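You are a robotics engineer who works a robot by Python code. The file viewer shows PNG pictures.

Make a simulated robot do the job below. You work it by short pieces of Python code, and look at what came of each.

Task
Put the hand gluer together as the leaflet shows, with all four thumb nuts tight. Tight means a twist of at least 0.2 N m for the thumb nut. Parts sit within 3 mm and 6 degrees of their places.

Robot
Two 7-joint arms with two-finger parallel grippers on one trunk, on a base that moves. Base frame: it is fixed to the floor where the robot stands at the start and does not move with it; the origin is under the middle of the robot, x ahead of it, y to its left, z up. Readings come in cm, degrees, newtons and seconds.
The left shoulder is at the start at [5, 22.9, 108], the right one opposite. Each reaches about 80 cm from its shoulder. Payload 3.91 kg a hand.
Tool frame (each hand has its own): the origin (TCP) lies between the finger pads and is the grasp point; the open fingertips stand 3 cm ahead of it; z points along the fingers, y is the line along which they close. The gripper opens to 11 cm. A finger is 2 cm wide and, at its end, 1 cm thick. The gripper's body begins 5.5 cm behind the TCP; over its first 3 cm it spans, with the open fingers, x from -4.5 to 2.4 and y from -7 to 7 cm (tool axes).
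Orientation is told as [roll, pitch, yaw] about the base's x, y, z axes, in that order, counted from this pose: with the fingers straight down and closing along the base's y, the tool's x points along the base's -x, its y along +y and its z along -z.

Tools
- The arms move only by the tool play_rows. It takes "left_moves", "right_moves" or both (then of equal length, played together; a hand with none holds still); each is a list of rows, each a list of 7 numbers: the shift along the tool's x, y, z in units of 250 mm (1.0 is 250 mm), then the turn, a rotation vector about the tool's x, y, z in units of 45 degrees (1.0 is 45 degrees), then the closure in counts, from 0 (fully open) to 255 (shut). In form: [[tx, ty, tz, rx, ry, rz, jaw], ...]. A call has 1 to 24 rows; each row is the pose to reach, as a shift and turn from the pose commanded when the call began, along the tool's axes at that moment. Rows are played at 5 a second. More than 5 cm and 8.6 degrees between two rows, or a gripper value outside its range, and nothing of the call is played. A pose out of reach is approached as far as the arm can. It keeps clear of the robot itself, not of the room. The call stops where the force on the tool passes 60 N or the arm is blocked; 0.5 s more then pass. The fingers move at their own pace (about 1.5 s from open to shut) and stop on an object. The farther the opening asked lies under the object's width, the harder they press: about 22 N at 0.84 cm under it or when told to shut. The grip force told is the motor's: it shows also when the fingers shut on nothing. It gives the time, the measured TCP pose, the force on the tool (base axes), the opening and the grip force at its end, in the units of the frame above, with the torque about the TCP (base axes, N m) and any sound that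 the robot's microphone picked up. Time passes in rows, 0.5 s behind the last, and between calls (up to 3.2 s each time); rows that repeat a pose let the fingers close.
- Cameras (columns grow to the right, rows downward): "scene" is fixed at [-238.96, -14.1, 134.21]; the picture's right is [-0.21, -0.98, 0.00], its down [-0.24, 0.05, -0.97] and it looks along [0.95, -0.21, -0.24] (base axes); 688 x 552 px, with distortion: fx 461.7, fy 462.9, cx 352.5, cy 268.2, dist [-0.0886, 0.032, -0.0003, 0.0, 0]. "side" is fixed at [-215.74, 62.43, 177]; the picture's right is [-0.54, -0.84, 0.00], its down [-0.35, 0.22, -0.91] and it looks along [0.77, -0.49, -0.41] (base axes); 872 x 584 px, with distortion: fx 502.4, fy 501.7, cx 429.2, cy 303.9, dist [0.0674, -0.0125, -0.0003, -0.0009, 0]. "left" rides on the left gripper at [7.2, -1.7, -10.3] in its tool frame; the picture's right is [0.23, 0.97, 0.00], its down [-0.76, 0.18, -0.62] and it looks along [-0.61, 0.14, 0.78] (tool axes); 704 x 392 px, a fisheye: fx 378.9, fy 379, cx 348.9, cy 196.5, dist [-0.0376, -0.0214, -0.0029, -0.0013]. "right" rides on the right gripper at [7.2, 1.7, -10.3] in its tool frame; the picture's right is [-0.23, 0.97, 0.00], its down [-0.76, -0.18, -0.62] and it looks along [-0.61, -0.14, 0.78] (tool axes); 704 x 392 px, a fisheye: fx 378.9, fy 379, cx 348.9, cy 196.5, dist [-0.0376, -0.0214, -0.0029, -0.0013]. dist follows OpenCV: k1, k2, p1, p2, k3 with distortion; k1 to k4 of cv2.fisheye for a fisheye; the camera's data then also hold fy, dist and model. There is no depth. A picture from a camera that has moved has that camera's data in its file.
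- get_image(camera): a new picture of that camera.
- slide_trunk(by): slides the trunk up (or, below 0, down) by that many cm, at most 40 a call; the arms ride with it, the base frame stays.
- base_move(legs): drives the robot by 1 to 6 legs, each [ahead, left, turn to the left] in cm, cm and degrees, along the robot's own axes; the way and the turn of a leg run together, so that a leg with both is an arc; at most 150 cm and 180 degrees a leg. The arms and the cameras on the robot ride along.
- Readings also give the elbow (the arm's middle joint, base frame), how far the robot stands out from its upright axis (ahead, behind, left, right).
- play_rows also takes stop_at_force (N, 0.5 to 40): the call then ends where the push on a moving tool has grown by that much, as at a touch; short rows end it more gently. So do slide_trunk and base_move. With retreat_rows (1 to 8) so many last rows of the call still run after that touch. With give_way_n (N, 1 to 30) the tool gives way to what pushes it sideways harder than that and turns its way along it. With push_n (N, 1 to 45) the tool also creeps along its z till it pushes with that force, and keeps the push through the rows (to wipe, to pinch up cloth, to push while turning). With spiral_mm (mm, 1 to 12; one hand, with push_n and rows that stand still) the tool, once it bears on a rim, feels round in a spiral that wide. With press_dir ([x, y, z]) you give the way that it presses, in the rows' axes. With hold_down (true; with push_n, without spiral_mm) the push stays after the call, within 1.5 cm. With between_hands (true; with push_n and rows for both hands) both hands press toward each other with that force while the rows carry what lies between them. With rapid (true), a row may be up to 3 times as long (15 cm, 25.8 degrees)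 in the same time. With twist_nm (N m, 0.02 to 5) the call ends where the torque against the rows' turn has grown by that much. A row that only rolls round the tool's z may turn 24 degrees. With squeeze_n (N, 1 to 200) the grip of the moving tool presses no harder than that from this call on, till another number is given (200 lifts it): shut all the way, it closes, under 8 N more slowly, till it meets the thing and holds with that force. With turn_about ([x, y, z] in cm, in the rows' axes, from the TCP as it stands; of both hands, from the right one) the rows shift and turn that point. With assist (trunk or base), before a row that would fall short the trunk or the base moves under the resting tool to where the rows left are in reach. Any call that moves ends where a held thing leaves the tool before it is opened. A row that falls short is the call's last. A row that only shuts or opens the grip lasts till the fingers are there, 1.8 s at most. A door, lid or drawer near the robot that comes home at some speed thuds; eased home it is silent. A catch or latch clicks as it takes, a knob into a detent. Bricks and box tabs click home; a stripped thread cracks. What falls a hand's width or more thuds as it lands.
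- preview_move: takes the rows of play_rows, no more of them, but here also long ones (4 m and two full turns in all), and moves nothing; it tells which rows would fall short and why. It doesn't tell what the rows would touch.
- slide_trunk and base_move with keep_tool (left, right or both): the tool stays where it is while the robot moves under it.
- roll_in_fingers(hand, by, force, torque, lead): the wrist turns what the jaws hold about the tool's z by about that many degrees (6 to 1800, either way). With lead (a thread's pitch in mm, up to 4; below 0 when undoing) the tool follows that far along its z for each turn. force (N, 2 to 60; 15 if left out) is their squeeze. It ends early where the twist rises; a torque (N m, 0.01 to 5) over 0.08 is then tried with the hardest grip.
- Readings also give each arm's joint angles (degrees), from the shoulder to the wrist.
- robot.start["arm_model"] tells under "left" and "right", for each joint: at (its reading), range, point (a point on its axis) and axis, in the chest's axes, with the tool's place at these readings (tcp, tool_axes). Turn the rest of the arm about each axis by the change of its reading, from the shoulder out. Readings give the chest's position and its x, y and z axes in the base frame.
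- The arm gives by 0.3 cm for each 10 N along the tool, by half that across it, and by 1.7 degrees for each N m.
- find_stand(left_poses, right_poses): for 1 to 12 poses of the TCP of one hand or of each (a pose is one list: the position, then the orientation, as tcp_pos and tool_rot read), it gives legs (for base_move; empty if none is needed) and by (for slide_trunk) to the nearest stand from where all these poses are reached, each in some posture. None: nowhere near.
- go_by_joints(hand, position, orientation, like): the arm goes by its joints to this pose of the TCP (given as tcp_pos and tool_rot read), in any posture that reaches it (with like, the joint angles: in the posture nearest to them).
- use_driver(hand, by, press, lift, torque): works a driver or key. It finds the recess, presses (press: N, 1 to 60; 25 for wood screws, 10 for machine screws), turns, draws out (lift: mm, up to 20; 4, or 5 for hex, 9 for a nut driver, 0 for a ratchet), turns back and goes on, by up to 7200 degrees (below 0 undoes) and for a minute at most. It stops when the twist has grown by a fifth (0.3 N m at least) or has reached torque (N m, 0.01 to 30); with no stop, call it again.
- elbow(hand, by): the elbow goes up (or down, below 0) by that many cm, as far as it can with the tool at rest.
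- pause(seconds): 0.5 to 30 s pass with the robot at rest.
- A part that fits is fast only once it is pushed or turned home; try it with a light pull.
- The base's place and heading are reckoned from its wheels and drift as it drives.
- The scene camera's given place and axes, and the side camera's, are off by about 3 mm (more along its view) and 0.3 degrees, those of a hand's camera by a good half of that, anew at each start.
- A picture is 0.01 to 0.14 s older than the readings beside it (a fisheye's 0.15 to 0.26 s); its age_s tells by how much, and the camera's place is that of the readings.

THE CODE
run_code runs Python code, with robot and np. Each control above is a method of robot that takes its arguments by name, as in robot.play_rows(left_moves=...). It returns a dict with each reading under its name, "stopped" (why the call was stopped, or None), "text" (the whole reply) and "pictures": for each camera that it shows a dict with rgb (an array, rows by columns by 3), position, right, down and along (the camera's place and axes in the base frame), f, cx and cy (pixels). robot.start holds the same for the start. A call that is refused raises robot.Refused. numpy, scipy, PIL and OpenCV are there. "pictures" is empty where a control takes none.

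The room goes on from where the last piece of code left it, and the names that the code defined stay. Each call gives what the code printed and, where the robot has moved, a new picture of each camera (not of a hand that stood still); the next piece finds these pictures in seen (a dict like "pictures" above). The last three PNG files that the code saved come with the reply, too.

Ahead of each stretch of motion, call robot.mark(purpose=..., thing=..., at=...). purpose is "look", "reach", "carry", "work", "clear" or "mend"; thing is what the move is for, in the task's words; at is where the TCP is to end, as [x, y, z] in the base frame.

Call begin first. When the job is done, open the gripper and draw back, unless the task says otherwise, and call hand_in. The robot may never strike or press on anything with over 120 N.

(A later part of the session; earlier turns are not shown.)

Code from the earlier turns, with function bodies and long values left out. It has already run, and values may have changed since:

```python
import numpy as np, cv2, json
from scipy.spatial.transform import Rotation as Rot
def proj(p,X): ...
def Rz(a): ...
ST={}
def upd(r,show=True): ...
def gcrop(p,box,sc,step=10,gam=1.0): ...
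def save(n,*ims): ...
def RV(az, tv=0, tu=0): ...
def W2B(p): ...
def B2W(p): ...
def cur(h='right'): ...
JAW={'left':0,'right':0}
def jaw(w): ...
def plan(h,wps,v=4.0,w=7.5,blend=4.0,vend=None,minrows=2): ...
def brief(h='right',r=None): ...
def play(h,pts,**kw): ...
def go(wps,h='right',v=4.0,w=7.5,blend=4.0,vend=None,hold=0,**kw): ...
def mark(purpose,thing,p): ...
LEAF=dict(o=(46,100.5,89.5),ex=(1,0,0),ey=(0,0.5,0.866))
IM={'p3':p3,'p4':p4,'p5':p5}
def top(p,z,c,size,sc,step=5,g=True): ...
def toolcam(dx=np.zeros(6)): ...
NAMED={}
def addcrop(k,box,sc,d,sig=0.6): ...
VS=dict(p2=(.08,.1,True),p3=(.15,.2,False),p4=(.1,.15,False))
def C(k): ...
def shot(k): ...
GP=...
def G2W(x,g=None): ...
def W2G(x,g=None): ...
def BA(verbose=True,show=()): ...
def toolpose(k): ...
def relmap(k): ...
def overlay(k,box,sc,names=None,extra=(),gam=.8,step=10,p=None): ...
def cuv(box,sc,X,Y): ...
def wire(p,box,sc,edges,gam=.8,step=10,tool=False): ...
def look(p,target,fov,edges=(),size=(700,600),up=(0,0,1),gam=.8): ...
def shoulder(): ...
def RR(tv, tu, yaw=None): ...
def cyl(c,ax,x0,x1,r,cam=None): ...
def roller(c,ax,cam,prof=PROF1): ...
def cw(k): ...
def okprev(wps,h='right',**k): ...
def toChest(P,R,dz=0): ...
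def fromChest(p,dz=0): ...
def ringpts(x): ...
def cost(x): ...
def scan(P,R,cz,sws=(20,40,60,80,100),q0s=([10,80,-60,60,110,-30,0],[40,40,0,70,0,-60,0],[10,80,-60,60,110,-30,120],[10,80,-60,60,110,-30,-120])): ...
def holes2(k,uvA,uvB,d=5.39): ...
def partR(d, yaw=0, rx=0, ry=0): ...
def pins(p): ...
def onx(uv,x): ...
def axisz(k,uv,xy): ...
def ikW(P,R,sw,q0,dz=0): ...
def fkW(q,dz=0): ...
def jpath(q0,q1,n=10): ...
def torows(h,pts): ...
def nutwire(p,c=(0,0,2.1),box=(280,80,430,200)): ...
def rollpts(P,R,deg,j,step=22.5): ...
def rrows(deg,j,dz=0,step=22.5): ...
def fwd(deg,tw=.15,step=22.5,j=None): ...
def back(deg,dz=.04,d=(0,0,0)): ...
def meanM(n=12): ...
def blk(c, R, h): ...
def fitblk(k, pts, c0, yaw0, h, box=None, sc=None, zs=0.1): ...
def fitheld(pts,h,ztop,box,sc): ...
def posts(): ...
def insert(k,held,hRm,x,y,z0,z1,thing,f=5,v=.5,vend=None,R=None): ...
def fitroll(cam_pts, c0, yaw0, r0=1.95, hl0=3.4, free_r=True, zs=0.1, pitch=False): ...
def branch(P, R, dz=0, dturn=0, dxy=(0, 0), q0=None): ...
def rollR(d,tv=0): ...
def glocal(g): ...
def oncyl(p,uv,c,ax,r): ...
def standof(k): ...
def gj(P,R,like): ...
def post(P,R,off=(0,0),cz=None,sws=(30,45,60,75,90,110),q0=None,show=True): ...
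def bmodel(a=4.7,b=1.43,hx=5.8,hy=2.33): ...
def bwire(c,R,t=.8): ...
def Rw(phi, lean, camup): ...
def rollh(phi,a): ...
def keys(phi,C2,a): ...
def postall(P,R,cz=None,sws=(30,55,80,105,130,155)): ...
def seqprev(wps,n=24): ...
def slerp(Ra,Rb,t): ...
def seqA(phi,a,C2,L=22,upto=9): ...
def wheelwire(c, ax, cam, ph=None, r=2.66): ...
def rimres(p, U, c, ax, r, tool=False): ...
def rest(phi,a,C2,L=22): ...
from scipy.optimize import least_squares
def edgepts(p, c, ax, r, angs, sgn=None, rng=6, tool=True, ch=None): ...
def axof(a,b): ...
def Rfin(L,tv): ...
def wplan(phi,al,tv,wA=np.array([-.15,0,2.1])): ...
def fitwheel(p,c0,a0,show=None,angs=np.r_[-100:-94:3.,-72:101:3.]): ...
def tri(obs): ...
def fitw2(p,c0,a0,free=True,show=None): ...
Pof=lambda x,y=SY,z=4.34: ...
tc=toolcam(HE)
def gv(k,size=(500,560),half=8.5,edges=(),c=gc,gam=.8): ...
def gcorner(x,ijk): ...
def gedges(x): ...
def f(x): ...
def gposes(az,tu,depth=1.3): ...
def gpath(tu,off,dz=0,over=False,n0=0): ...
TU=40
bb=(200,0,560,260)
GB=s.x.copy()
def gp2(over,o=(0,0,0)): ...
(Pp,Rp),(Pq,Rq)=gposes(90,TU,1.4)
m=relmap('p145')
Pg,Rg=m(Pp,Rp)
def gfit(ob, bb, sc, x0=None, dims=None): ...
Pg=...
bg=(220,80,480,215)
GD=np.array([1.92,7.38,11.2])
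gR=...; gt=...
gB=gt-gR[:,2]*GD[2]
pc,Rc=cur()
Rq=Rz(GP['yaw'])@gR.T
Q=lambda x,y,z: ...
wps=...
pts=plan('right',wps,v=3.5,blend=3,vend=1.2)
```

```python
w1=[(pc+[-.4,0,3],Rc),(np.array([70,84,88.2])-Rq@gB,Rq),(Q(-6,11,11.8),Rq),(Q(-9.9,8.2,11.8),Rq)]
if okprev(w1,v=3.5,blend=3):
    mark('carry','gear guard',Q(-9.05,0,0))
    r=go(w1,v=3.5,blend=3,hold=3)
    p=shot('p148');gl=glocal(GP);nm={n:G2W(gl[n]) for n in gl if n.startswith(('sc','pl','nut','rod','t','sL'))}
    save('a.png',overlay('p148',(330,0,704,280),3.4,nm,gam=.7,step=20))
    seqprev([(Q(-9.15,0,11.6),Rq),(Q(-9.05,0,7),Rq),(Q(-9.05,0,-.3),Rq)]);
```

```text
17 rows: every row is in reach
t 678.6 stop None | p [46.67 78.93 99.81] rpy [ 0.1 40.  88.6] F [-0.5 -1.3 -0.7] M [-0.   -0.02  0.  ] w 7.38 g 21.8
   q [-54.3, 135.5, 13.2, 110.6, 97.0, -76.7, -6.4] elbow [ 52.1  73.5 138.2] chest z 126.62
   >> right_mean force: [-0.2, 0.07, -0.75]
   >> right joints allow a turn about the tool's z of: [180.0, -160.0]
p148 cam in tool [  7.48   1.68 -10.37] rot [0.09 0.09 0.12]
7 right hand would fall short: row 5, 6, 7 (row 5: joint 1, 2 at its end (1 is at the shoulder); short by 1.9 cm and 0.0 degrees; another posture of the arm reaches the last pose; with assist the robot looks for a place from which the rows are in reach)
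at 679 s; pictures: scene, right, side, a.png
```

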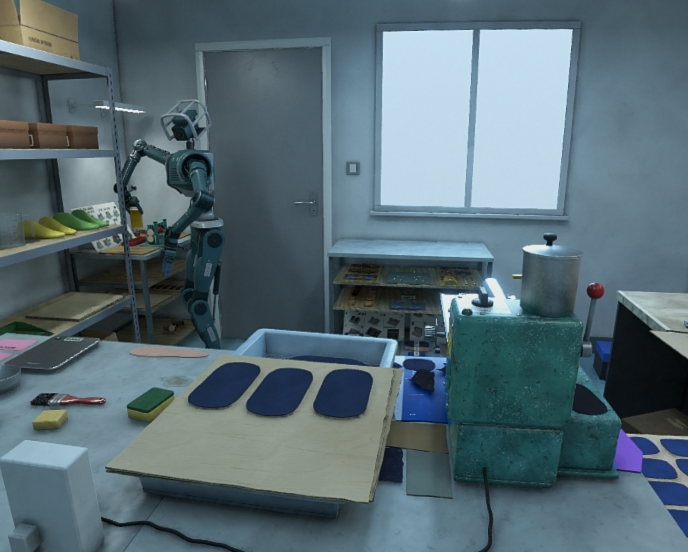

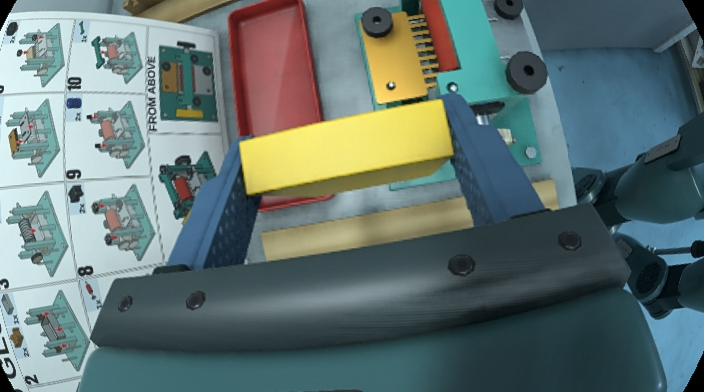

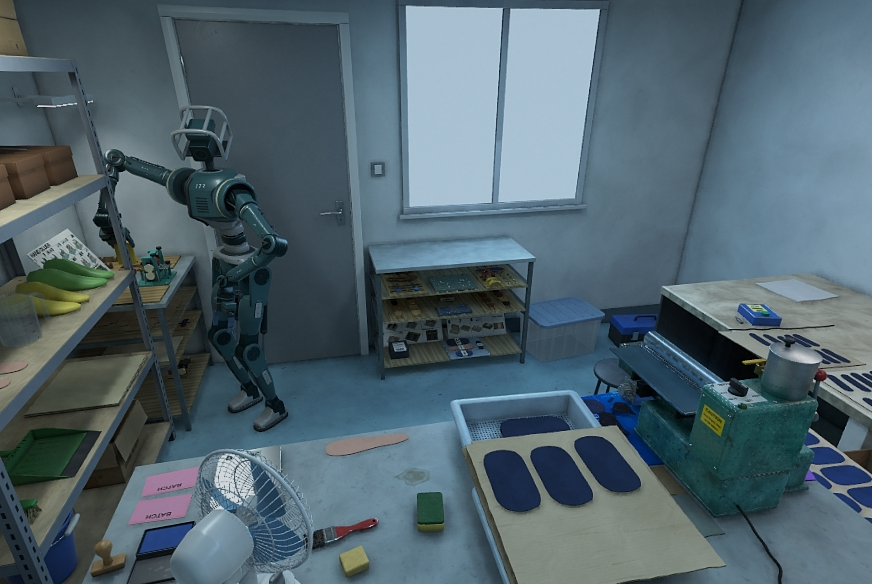

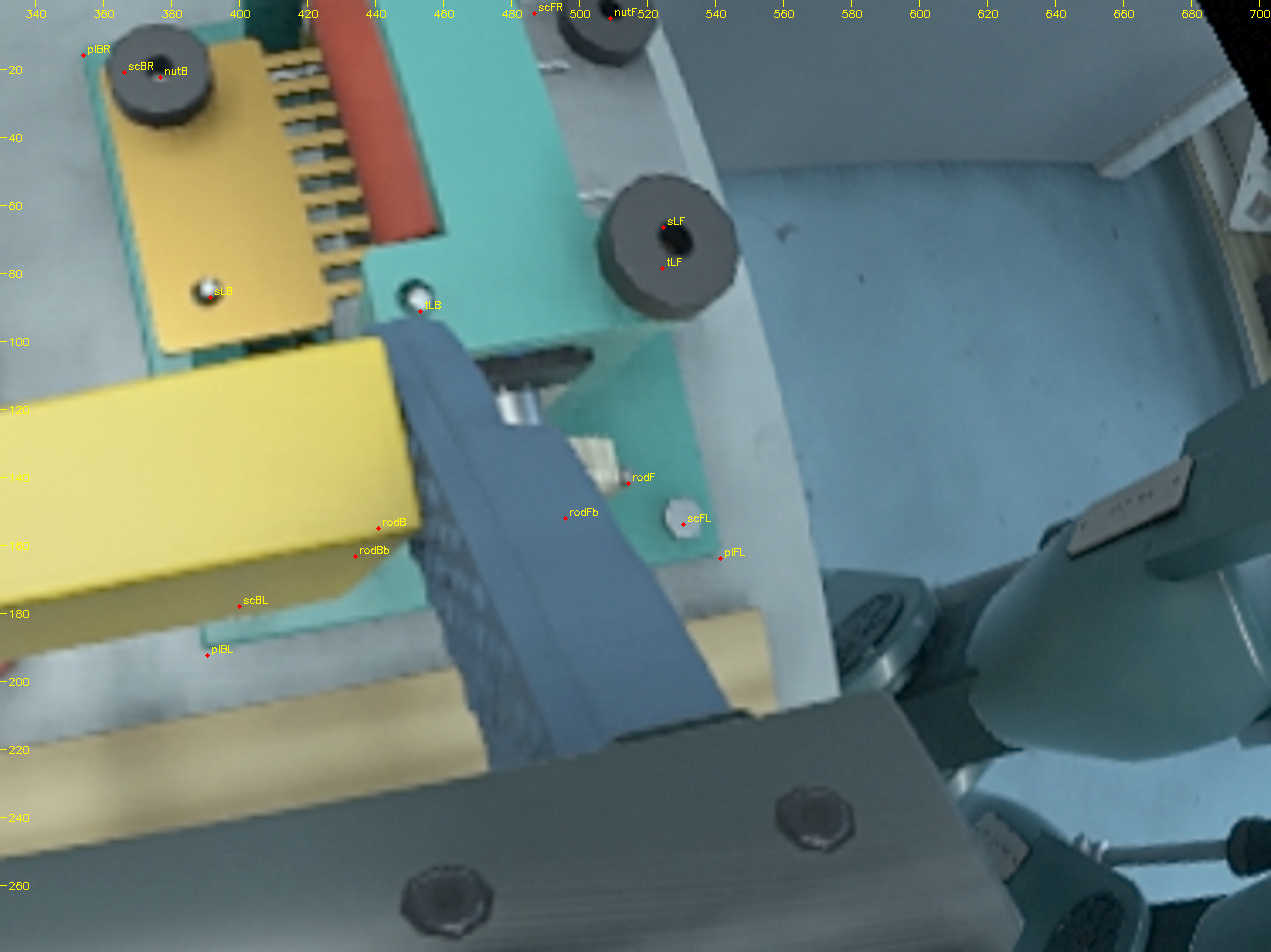

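```python
okprev([(Q(-9.6,2.5,11.8),Rq),(Q(-9.05,0,11.6),Rq)],v=1.5)
for z in(11,10,9,8,7): print(z,end=' ');okprev([(Q(-9.6,2.5,11.8),Rq),(Q(-9.05,0,11.6),Rq),(Q(-9.05,0,z),Rq)],v=1,blend=.5)
q0=ST['right_joint angles']
print('sw now',ikW(*cur(),150,q0)[2])
for z in(11.6,7,0):
    print(z)
    for sw in(110,120,130,140,150,160):
        q,e,s_=ikW(Q(-9.05,0,z),Rq,sw,q0);print('  ',sw,np.round(q),round(e,2),round(s_),np.round(fkW(q)[2][3]))
print('left tcp',B2W(ST['left_tcp_pos']),ST['trunk travel left (down, up)'])
pl=robot.get_image(camera='left')['pictures']['left']
save('a.png',top(pl,0,(-10,35),(120,120),6,10))
```

```text
8 rows: every row is in reach
11 11 rows: every row is in reach
10 12 rows: every row is in reach
9 13 rows: every row is in reach
8 14 rows: every row is in reach
7 15 rows: every row is in reach
sw now 149.9999999999995
11.6
   110 [-66. 117.  34. 128.  84. -96.  10.] 0.01 118 [ 60.  73. 131.]
   120 [-64. 119.  31. 128.  84. -94.  10.] 0.0 120 [ 59.  73. 132.]
   130 [-57. 127.  20. 128.  89. -85.  10.] 0.0 130 [ 56.  74. 135.]
   140 [-53. 135.  12. 128.  93. -75.  10.] 0.0 140 [ 52.  74. 138.]
   150 [-51. 144.   7. 128.  97. -66.  10.] 0.0 150 [ 49.  73. 141.]
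   160 [-51. 147.   5. 128.  99. -63.   9.] 0.01 154 [ 47.  73. 142.]
7
   110 [-66. 132.  20. 123.  86. -77.  13.] 0.07 136 [ 53.  75. 133.]
   120 [-66. 132.  19. 123.  86. -77.  13.] 0.05 136 [ 53.  75. 133.]
   130 [-66. 132.  19. 123.  86. -77.  13.] 0.02 136 [ 53.  75. 134.]
   140 [-65. 135.  17. 123.  88. -73.  14.] 0.0 140 [ 51.  75. 134.]
   150 [-62. 143.  10. 123.  92. -64.  14.] 0.0 150 [ 47.  75. 137.]
   160 [-61. 147.   7. 123.  94. -61.  13.] 0.01 154 [ 46.  75. 137.]
0
   110 [-66. 147.   4. 120.  90. -53.  14.] 4.14 159 [ 45.  75. 135.]
   120 [-66. 147.   4. 120.  90. -53.  14.] 4.14 159 [ 45.  75. 135.]
   130 [-66. 147.   4. 120.  90. -53.  14.] 4.14 159 [ 45.  75. 135.]
   140 [-66. 147.   4. 120.  90. -53.  14.] 4.14 159 [ 45.  75. 135.]
   150 [-66. 147.   4. 120.  90. -53.  14.] 4.14 159 [ 45.  75. 135.]
   160 [-66. 147.   4. 120.  90. -53.  14.] 4.14 159 [ 45.  75. 135.]
left tcp [-7.12 30.29 76.65] [-48.6, 1.7]
at 679 s; pictures: scene, side, a.png
```

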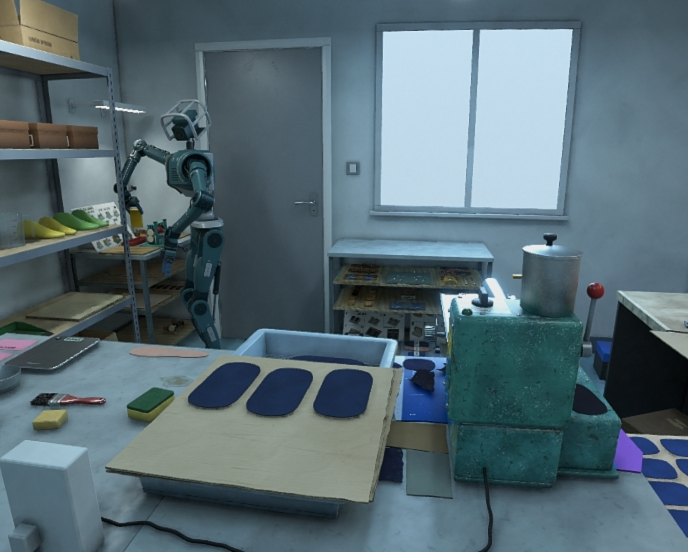

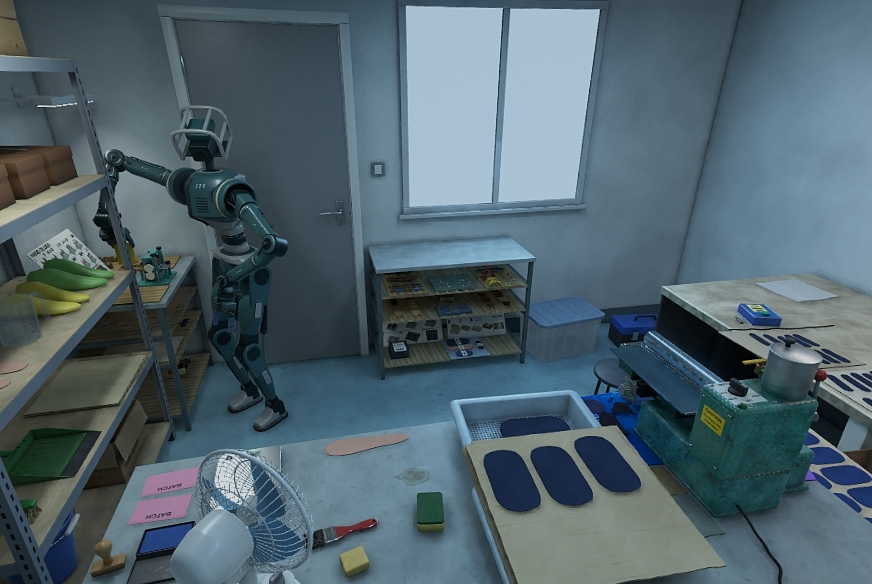

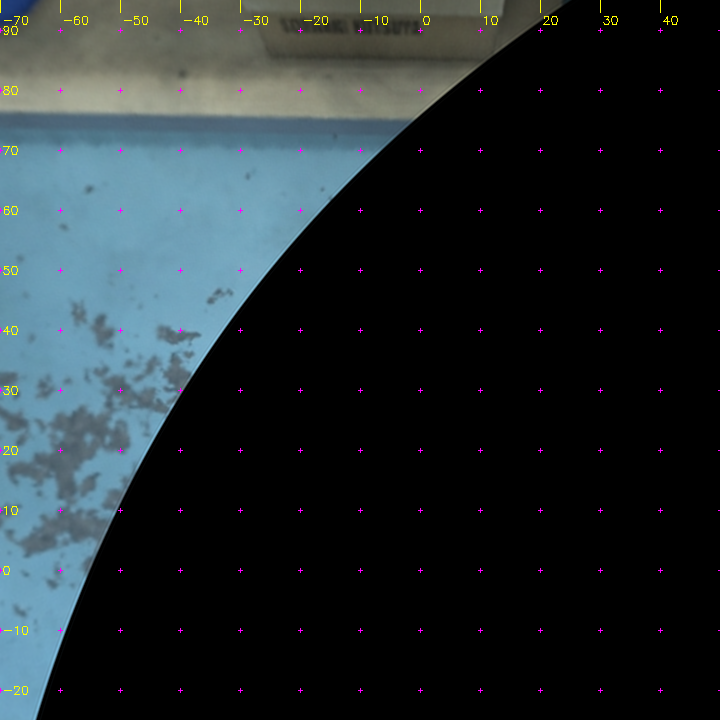

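```python
bb=(330,0,704,280)
addcrop('p148',bb,3.4,{'nutB':(159,69),'sLB':(207,289),'tLB':(417,299),'scFL':(682,517),'plFL':(719,552),'plBL':(200,647),'rodF':(626,477)},.7)
VS['p148']=(.4,.3,False);HE,DV,XP=BA(False,());tc=toolcam(HE)
k='p148';print(DV[k],{n:np.round(proj(C(k),W2B(G2W(glocal(GP)[n])))-NAMED[n][k][0],1).tolist() for n in NAMED if k in NAMED[n]})
pt,Rt=toolpose(k);print(W2G(pt+Rt@gB),np.round(Rz(-GP['yaw'])@Rt@gR,3))
m=relmap(k);wps=[m(Q(-9.5,2.5,11.7),Rq),m(Q(-9.05,0,11.4),Rq)]
if okprev(wps,v=2,blend=2):
    r=go(wps,v=2,blend=2,hold=3,stop_at_force=4)
    p=shot('p149');gl=glocal(GP);nm={n:G2W(gl[n]) for n in gl if n.startswith(('sc','pl','nut','rod','t','sL'))}
    bb=(215,0,485,215);save('a.png',overlay('p149',bb,4.6,nm,gam=.7,step=10))
```

```text
[-0.17  0.06 -0.1  -0.06  0.08  0.14] {'scFL': [-0.2, 0.3], 'plBL': [1.2, 0.3], 'sLB': [0.1, -0.3], 'tLB': [-0.1, 0.3], 'rodF': [-0.1, -0.4], 'plFL': [-0.1, 0.1], 'nutB': [-0.4, -0.2]}
[-9.74  8.28 11.86] [[ 1. -0. -0.]
 [ 0.  1.  0.]
 [ 0. -0.  1.]]
7 rows: every row is in reach
t 682.9 stop None | p [47.01 70.59 99.45] rpy [-0.6 40.  88.2] F [ 0.2  0.2 -0.8] M [ 0.02  0.01 -0.01] w 7.38 g 22.0
   q [-54.4, 133.6, 14.1, 127.1, 91.5, -77.1, 10.7] elbow [ 53.1  73.6 137.3] chest z 126.75
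   >> right_mean force: [0.04, -0.26, -1.1]
   >> right joints allow a turn about the tool's z of: [160.0, -180.0]
p149 cam in tool [  7.36   1.61 -10.27] rot [0.05 0.06 0.23]
at 683 s; pictures: scene, right, side, a.png
```

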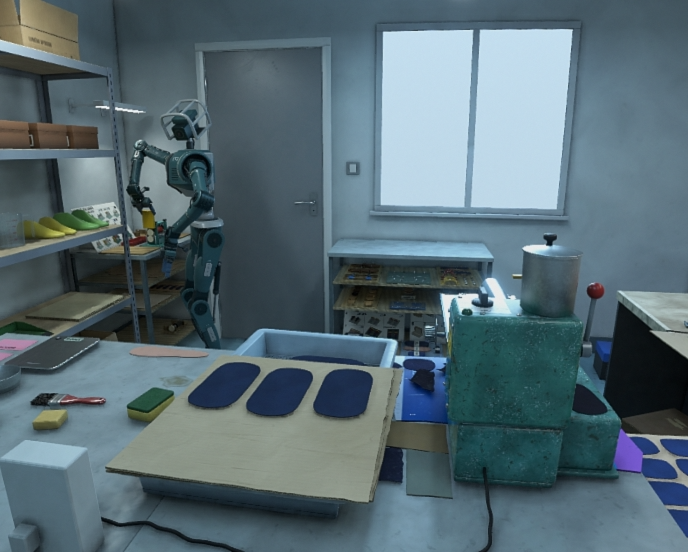

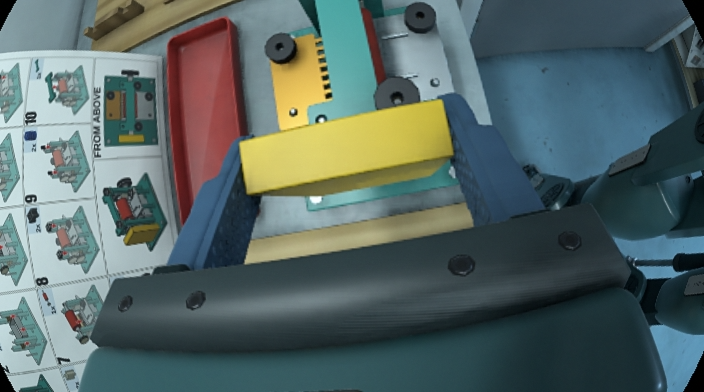

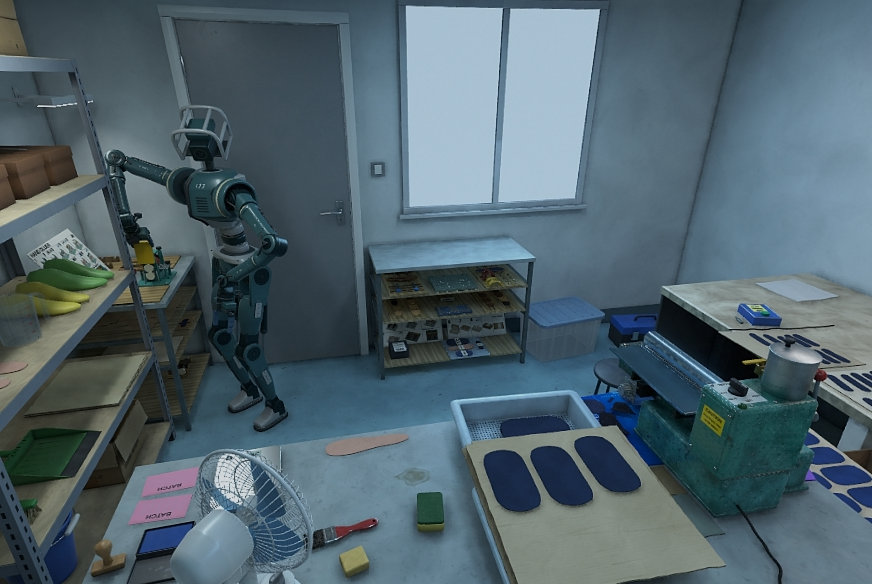

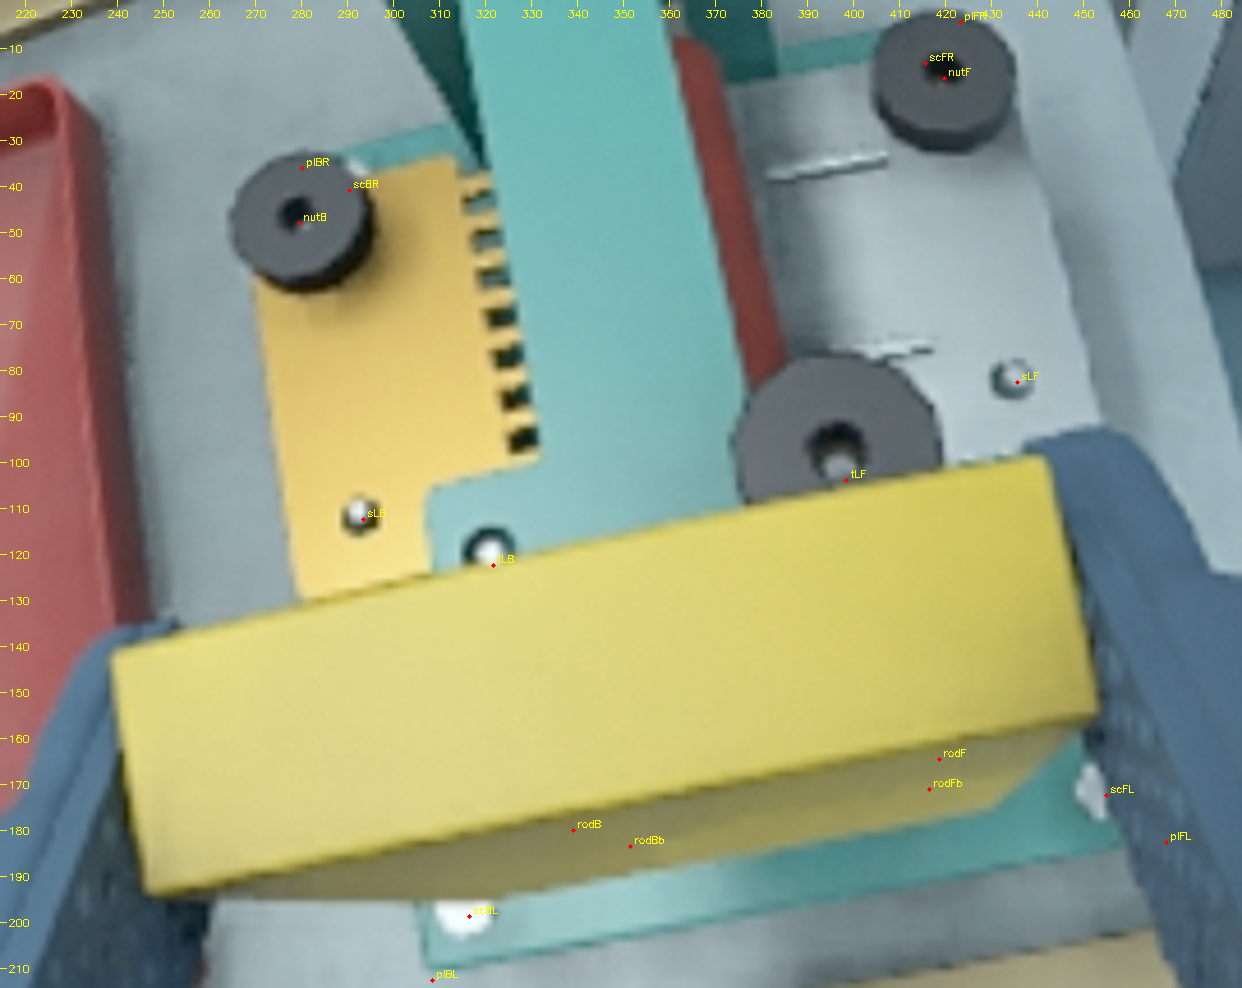

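```python
addcrop('p149',bb,4.6,{'nutB':(295,213),'nutF':(940,68),'sLB':(359,511),'tLB':(488,553),'sLF':(1013,374),'tLF':(838,467),'scBL':(464,909),'plBL':(424,971)},.6)
VS['p149']=(.4,.3,False);HE,DV,XP=BA(False,());tc=toolcam(HE)
k='p149';print(DV[k],{n:np.round(proj(C(k),W2B(G2W(glocal(GP)[n])))-NAMED[n][k][0],1).tolist() for n in NAMED if k in NAMED[n]})
gt,gR=gfit({(1,1,1):(110,652),(1,0,1):(1046,454),(0,0,1):(1103,712),(0,1,1):(146,896),(0,1,0):(478,902),(0,0,0):(995,808)},bb,4.6,dims=GD)
gB=gt-gR[:,2]*GD[2]
pt,Rt=toolpose(k);print('bottom',W2G(pt+Rt@gB),'top',W2G(pt+Rt@gt),np.degrees(Rot.from_matrix(Rz(-GP['yaw'])@Rt@gR).as_rotvec()))
print(LEAF)
best=[]
for k in IM:
    try:
        pk=C(k);X=W2B([63.5,96,78.5]);uv=proj(pk,X);d=X-pk['position']
        if 30<uv[0]<674 and 30<uv[1]<200 and d@pk['along']>0: best.append((round(np.linalg.norm(d),1),k,np.round(uv).tolist()))
    except Exception: pass
print(sorted(best)[:10])
```

```text
[-0.16  0.02 -0.06 -0.06  0.04  0.11] {'plBL': [0.6, 0.2], 'sLF': [-0.1, -0.2], 'sLB': [-0.3, -0.3], 'tLF': [0.3, 0.1], 'tLB': [-0.3, -0.1], 'scBL': [-0.0, -0.2], 'nutF': [0.1, 0.4], 'nutB': [-0.1, 0.2]}
[ 0.86 -0.03  0.61 -0.47 -0.2  -0.  ] [ 0.2  0.7  0.2  0.6 -0.2 -0.5 -0.2 -0.7 -0.8  0.3  0.8 -0.4]
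bottom [-9.18  0.07 11.37] top [-9.23  0.05 22.57] [ 0.11 -0.24 -0.23]
{'o': (46, 100.5, 89.5), 'ex': (1, 0, 0), 'ey': (0, 0.5, 0.866)}
[(np.float64(28.5), 'p42', [31.0, 165.0]), (np.float64(28.6), 'p41', [31.0, 163.0]), (np.float64(29.5), 'p40', [40.0, 157.0]), (np.float64(29.6), 'p63', [81.0, 167.0]), (np.float64(29.9), 'p62', [75.0, 134.0]), (np.float64(33.8), 'p83', [670.0, 101.0]), (np.float64(33.9), 'p84', [672.0, 104.0]), (np.float64(34.1), 'p81', [669.0, 98.0]), (np.float64(34.2), 'p82', [669.0, 98.0]), (np.float64(34.6), 'p143', [71.0, 101.0])]
at 683 s; pictures: none, as the robot has not moved
```

```python
ims=[look(C(k),np.array([63.8,96,80.5]),26,size=(700,700),gam=.9)[0] for k in('p40','p63')]
save('a.png',*ims)
ims=[look(C(k),np.array([63.8,96,80.5]),22,size=(700,700),gam=.9)[0] for k in('p148','p149')]
save('b.png',*ims)
ims=[look(C(k),np.array([53,96,80.5]),24,size=(700,700),gam=.9)[0] for k in('p40','p149')]
save('c.png',*ims)
```

```text
at 683 s; pictures: a.png, b.png, c.png
```

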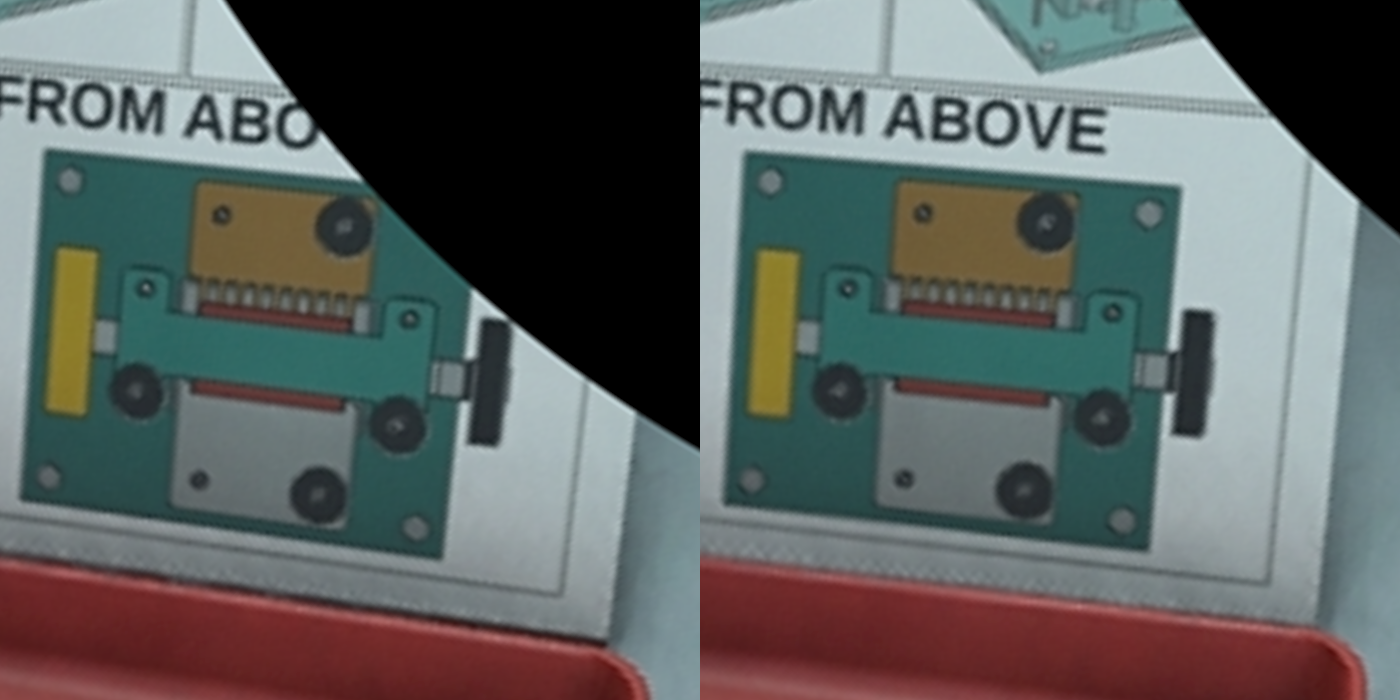

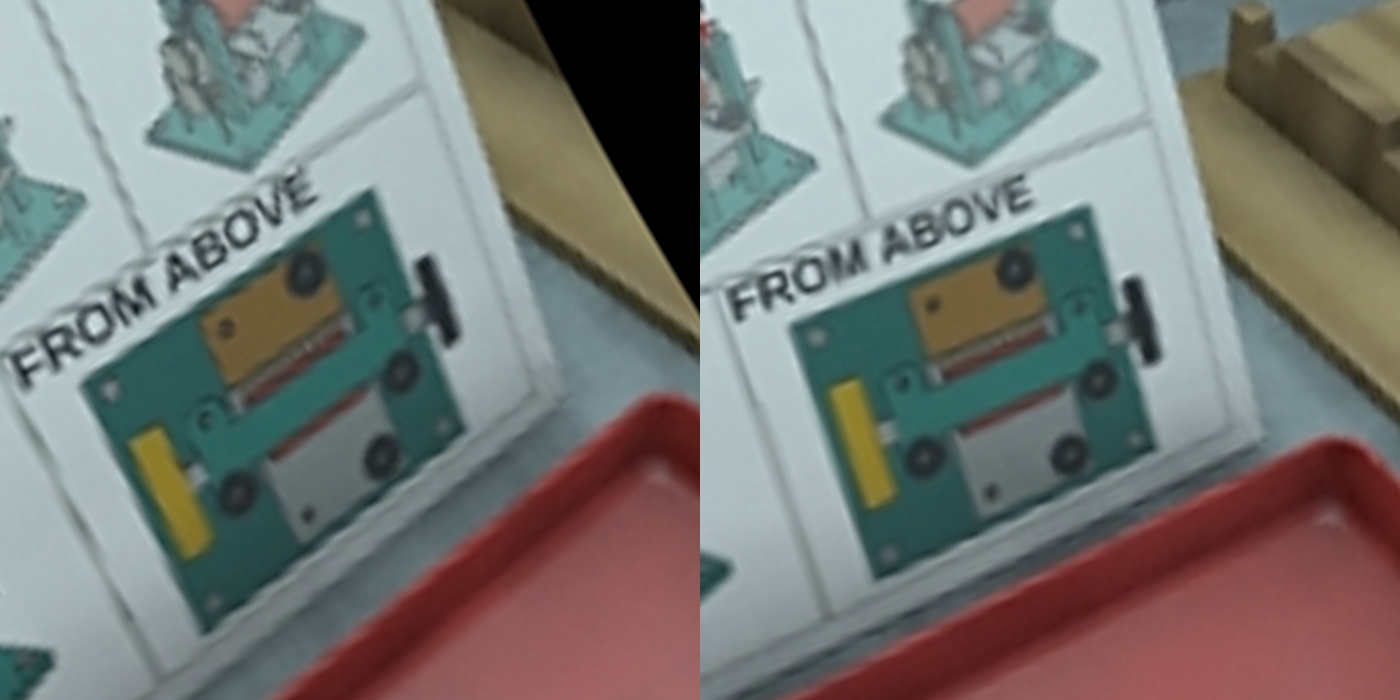

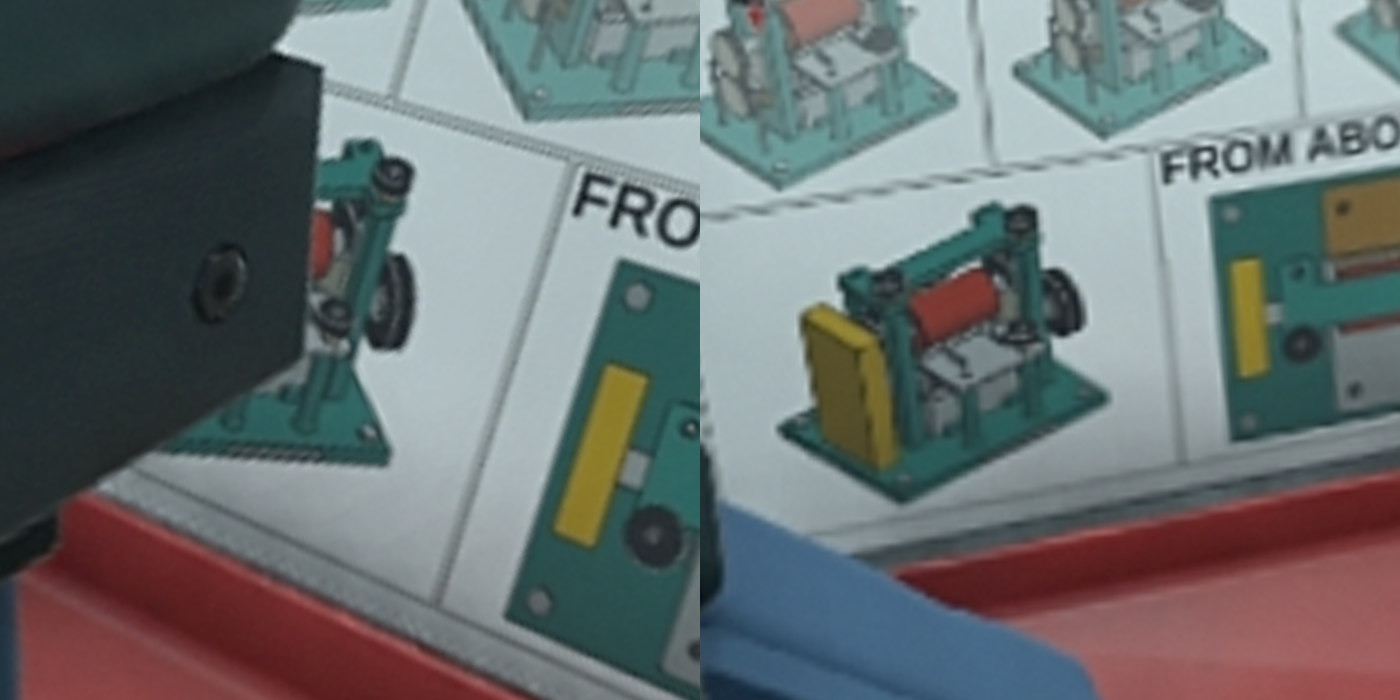

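```python
im=look(C('p63'),np.array([63.8,96,80.5]),26,size=(700,700),gam=.9)[0]
g=GP;src=np.array([(70,181),(449,213),(51,479),(422,520),(148,288),(412,313),(139,390),(402,418),(223,213),(345,222),(205,479),(325,490)],float)
dst=np.array([(g['cx0'],g['cy']),(g['cx1'],g['cy']),(g['cx0'],-g['cy']),(g['cx1'],-g['cy']),(-5.8,2.33),(5.8,2.33),(-5.8,-2.33),(5.8,-2.33),(-2.69,5.79),(2.69,5.79),(-2.69,-5.79),(2.69,-5.79)])
H,_=cv2.findHomography(src,dst,0);print(np.round(cv2.perspectiveTransform(src[None],H)[0]-dst,2).tolist())
S=np.array([[55,0,55*12],[0,-55,55*8.5],[0,0,1.]]);o=cv2.warpPerspective(im,S@H,(55*24,55*17),flags=cv2.INTER_CUBIC)
for x in range(-11,12):
    X=int(55*(x+12));cv2.line(o,(X,0),(X,10),(255,0,0),1);cv2.putText(o,str(x),(X-8,24),0,.4,(255,0,0),1)
save('a.png',o)
xs=np.arange(o.shape[1])/55-12;ys=8.5-np.arange(o.shape[0])/55
yel=o[...,0].astype(float)
for y0,y1 in((1.5,3),(-3,-1.5)):
    pr=yel[(ys>y0)&(ys<y1)].mean(0);msk=(xs>-10.6)&(xs<-7.4);th=(pr[msk].max()+pr[msk].min())/2;i=np.where(msk&(pr>th))[0];print('guard x',xs[i[0]],xs[i[-1]],(xs[i[0]]+xs[i[-1]])/2)
pr=yel[:,(xs>-9.6)&(xs<-8.5)].mean(1);msk=abs(ys)<5;th=(pr[msk].max()+pr[msk].min())/2;i=np.where(msk&(pr>th))[0];print('guard y',ys[i[0]],ys[i[-1]])
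pr=yel[(abs(ys)>1.3)&(abs(ys)<2.3)].mean(0);msk=(xs>8.4)&(xs<11);th=(pr[msk].max()+pr[msk].min())/2;i=np.where(msk&(pr<th))[0];print('wheel x',xs[i[0]],xs[i[-1]])
```

```text
[[0.01, 0.01], [0.04, 0.01], [-0.01, -0.02], [0.01, -0.01], [0.03, -0.07], [0.01, -0.09], [-0.06, 0.1], [-0.04, 0.05], [0.01, -0.01], [-0.06, 0.05], [0.06, -0.05], [0.0, 0.04]]
guard x -9.927272727272728 -8.09090909090909 -9.009090909090908
guard x -9.927272727272728 -8.072727272727272 -9.0
guard y 3.590909090909091 -3.627272727272727
wheel x 8.781818181818181 10.163636363636364
at 683 s; pictures: a.png
```

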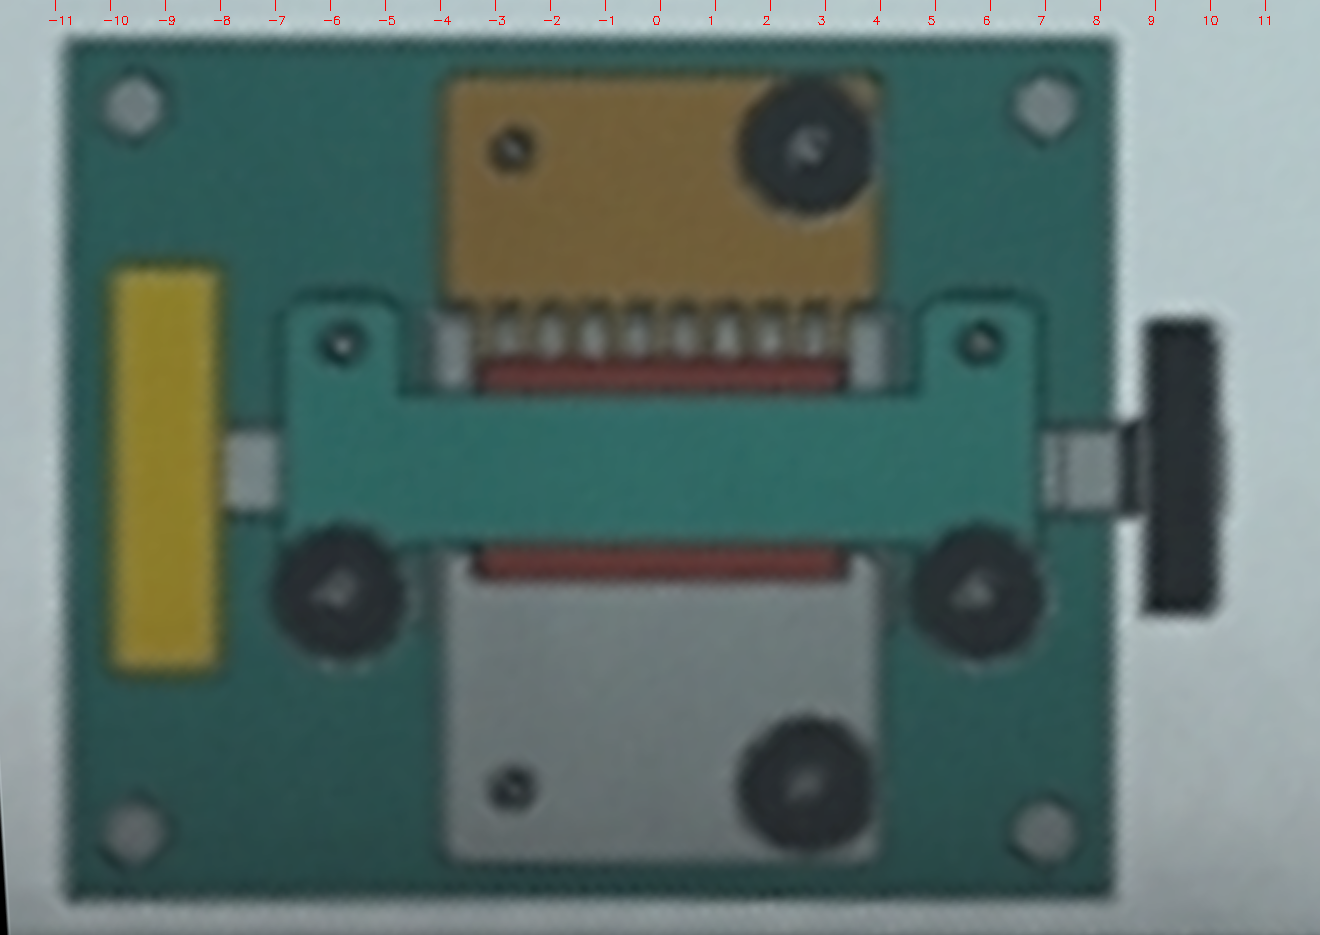

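```python
Rq=Rz(GP['yaw'])@gR.T;m=relmap('p149')
P1_,R1_=m(Q(-9.02,0,10.9),Rq);P2_,_=m(Q(-9.02,0,9.3),Rq)
pts=[(P1_,R1_,JAW['right'])]+[(P1_+(P2_-P1_)*f,R1_,JAW['right']) for f in(.3,.6,.85,1,1,1)]
t=robot.preview_move(right_moves=torows('right',pts))['text'];print(t)
if 'every row' in t:
    r=play('right',pts,stop_at_force=3)
    p=shot('p150');gl=glocal(GP);nm={n:G2W(gl[n]) for n in gl if n.startswith(('sc','pl','nut','rod','t','sL'))}
    bb=(215,0,485,215);save('a.png',overlay('p150',bb,4.6,nm,gam=.7,step=10))
```

```text
every row is in reach
t 684.4 stop None | p [47.33 70.46 97.29] rpy [-0.6 39.5 88.1] F [-0.   0.3 -0.5] M [ 0.03 -0.01 -0.01] w 7.38 g 21.8
   q [-58.8, 134.0, 14.5, 125.5, 89.3, -74.6, 12.1] elbow [ 52.4  74.3 136.3] chest z 126.75
   >> right_mean force: [0.01, -0.29, -0.99]
   >> right joints allow a turn about the tool's z of: [160.0, -180.0]
p150 cam in tool [  7.4    1.64 -10.36] rot [0.16 0.13 0.07]
at 684 s; pictures: scene, right, side, a.png
```

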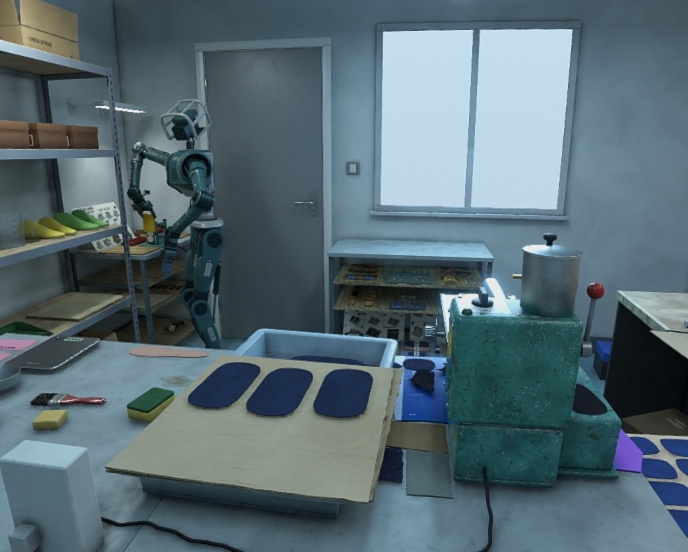

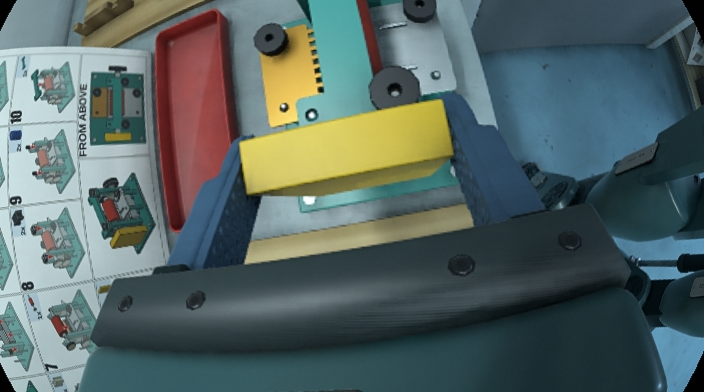

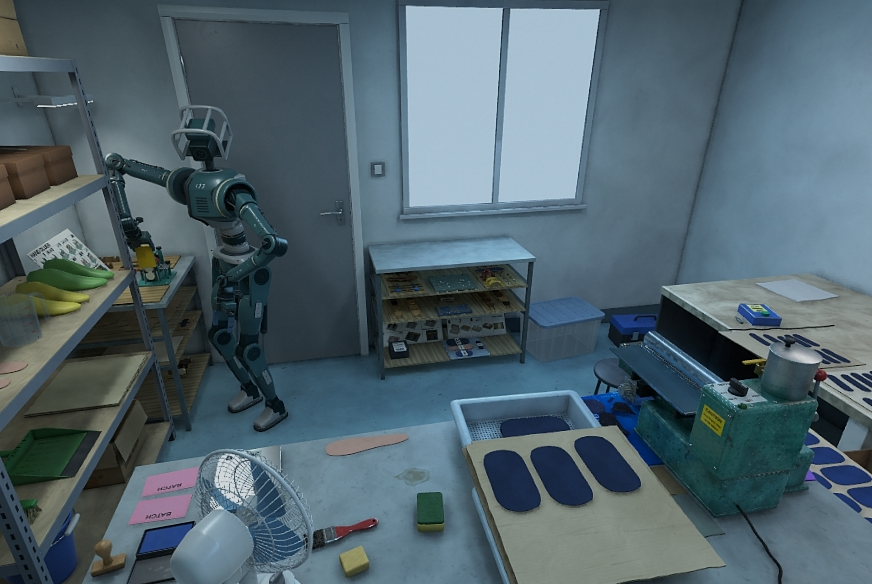

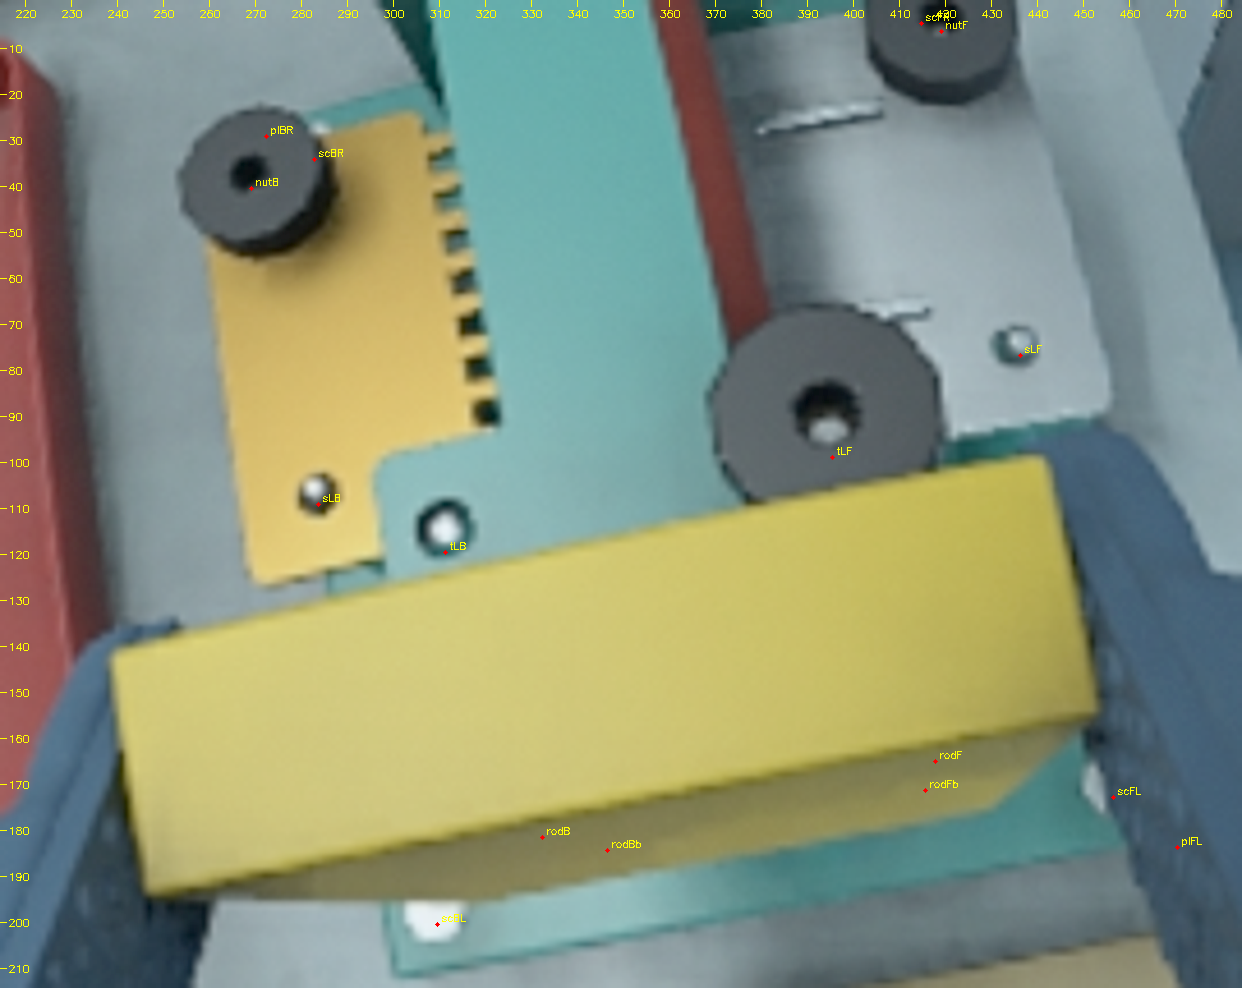

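```python
addcrop('p150',bb,4.6,{'nutB':(248,172),'nutF':(938,17),'sLB':(315,489),'tLB':(444,528),'sLF':(1018,342),'tLF':(828,431),'scBL':(434,914),'plBL':(394,979)},.6)
VS['p150']=(.4,.3,False);HE,DV,XP=BA(False,());tc=toolcam(HE)
k='p150';print(DV[k],{n:np.round(proj(C(k),W2B(G2W(glocal(GP)[n])))-NAMED[n][k][0],1).tolist() for n in NAMED if k in NAMED[n]})
pt,Rt=toolpose(k);print('bottom',W2G(pt+Rt@gB),'top',W2G(pt+Rt@gt),np.degrees(Rot.from_matrix(Rz(-GP['yaw'])@Rt@gR).as_rotvec()),'rods',GP['rx'],GP['ry'],GP['rh'])
```

```text
[-0.28  0.18 -0.1  -0.19 -0.1   0.02] {'plBL': [0.2, 0.1], 'sLF': [-0.2, -0.5], 'sLB': [-0.0, -0.2], 'tLF': [0.4, 0.3], 'tLB': [-0.5, 0.1], 'scBL': [-0.1, -0.3], 'nutF': [0.1, 0.0], 'nutB': [0.2, 0.4]}
bottom [-9.06 -0.01  9.25] top [-9.06 -0.02 20.45] [ 0.03  0.02 -0.24] rods -8.790290287690976 3.102862355036242 6.426155749016875
at 684 s; pictures: none, as the robot has not moved
```

```python
z0=cur()[0][2];mark('carry','gear guard',cur()[0]-[0,0,9.25])
r=upd(robot.slide_trunk(by=-9.55,stop_at_force=4),False);brief('right',r);print('bottom z',9.25+cur()[0][2]-z0,r.get('heard'),r['stands out'])
p=shot('p151')
bb=(190,0,500,230);save('a.png',overlay('p151',bb,4,nm,gam=.7,step=10))
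```

```text
t 690.7 stop the force on the tool changed by as much as was asked; the commanded pose is now the measured one | p [47.33 70.47 88.1 ] rpy [-0.5 39.5 88.1] F [-0.   1.3  0.1] M [-0.04  0.03  0.  ] w 7.38 g 22.0
   q [-58.6, 133.7, 14.6, 125.7, 89.2, -75.0, 12.0] elbow [ 52.6  74.1 127.2] chest z 117.35
   >> stopped: the force on the tool changed by as much as was asked; the commanded pose is now the measured one
bottom z 0.05999999999998806 None [37.4, 29.5, 57.1, 52.4]
p151 cam in tool [  7.24   1.63 -10.26] rot [ 0.08  0.14 -0.03]
at 691 s; pictures: scene, right, left, side, a.png
```

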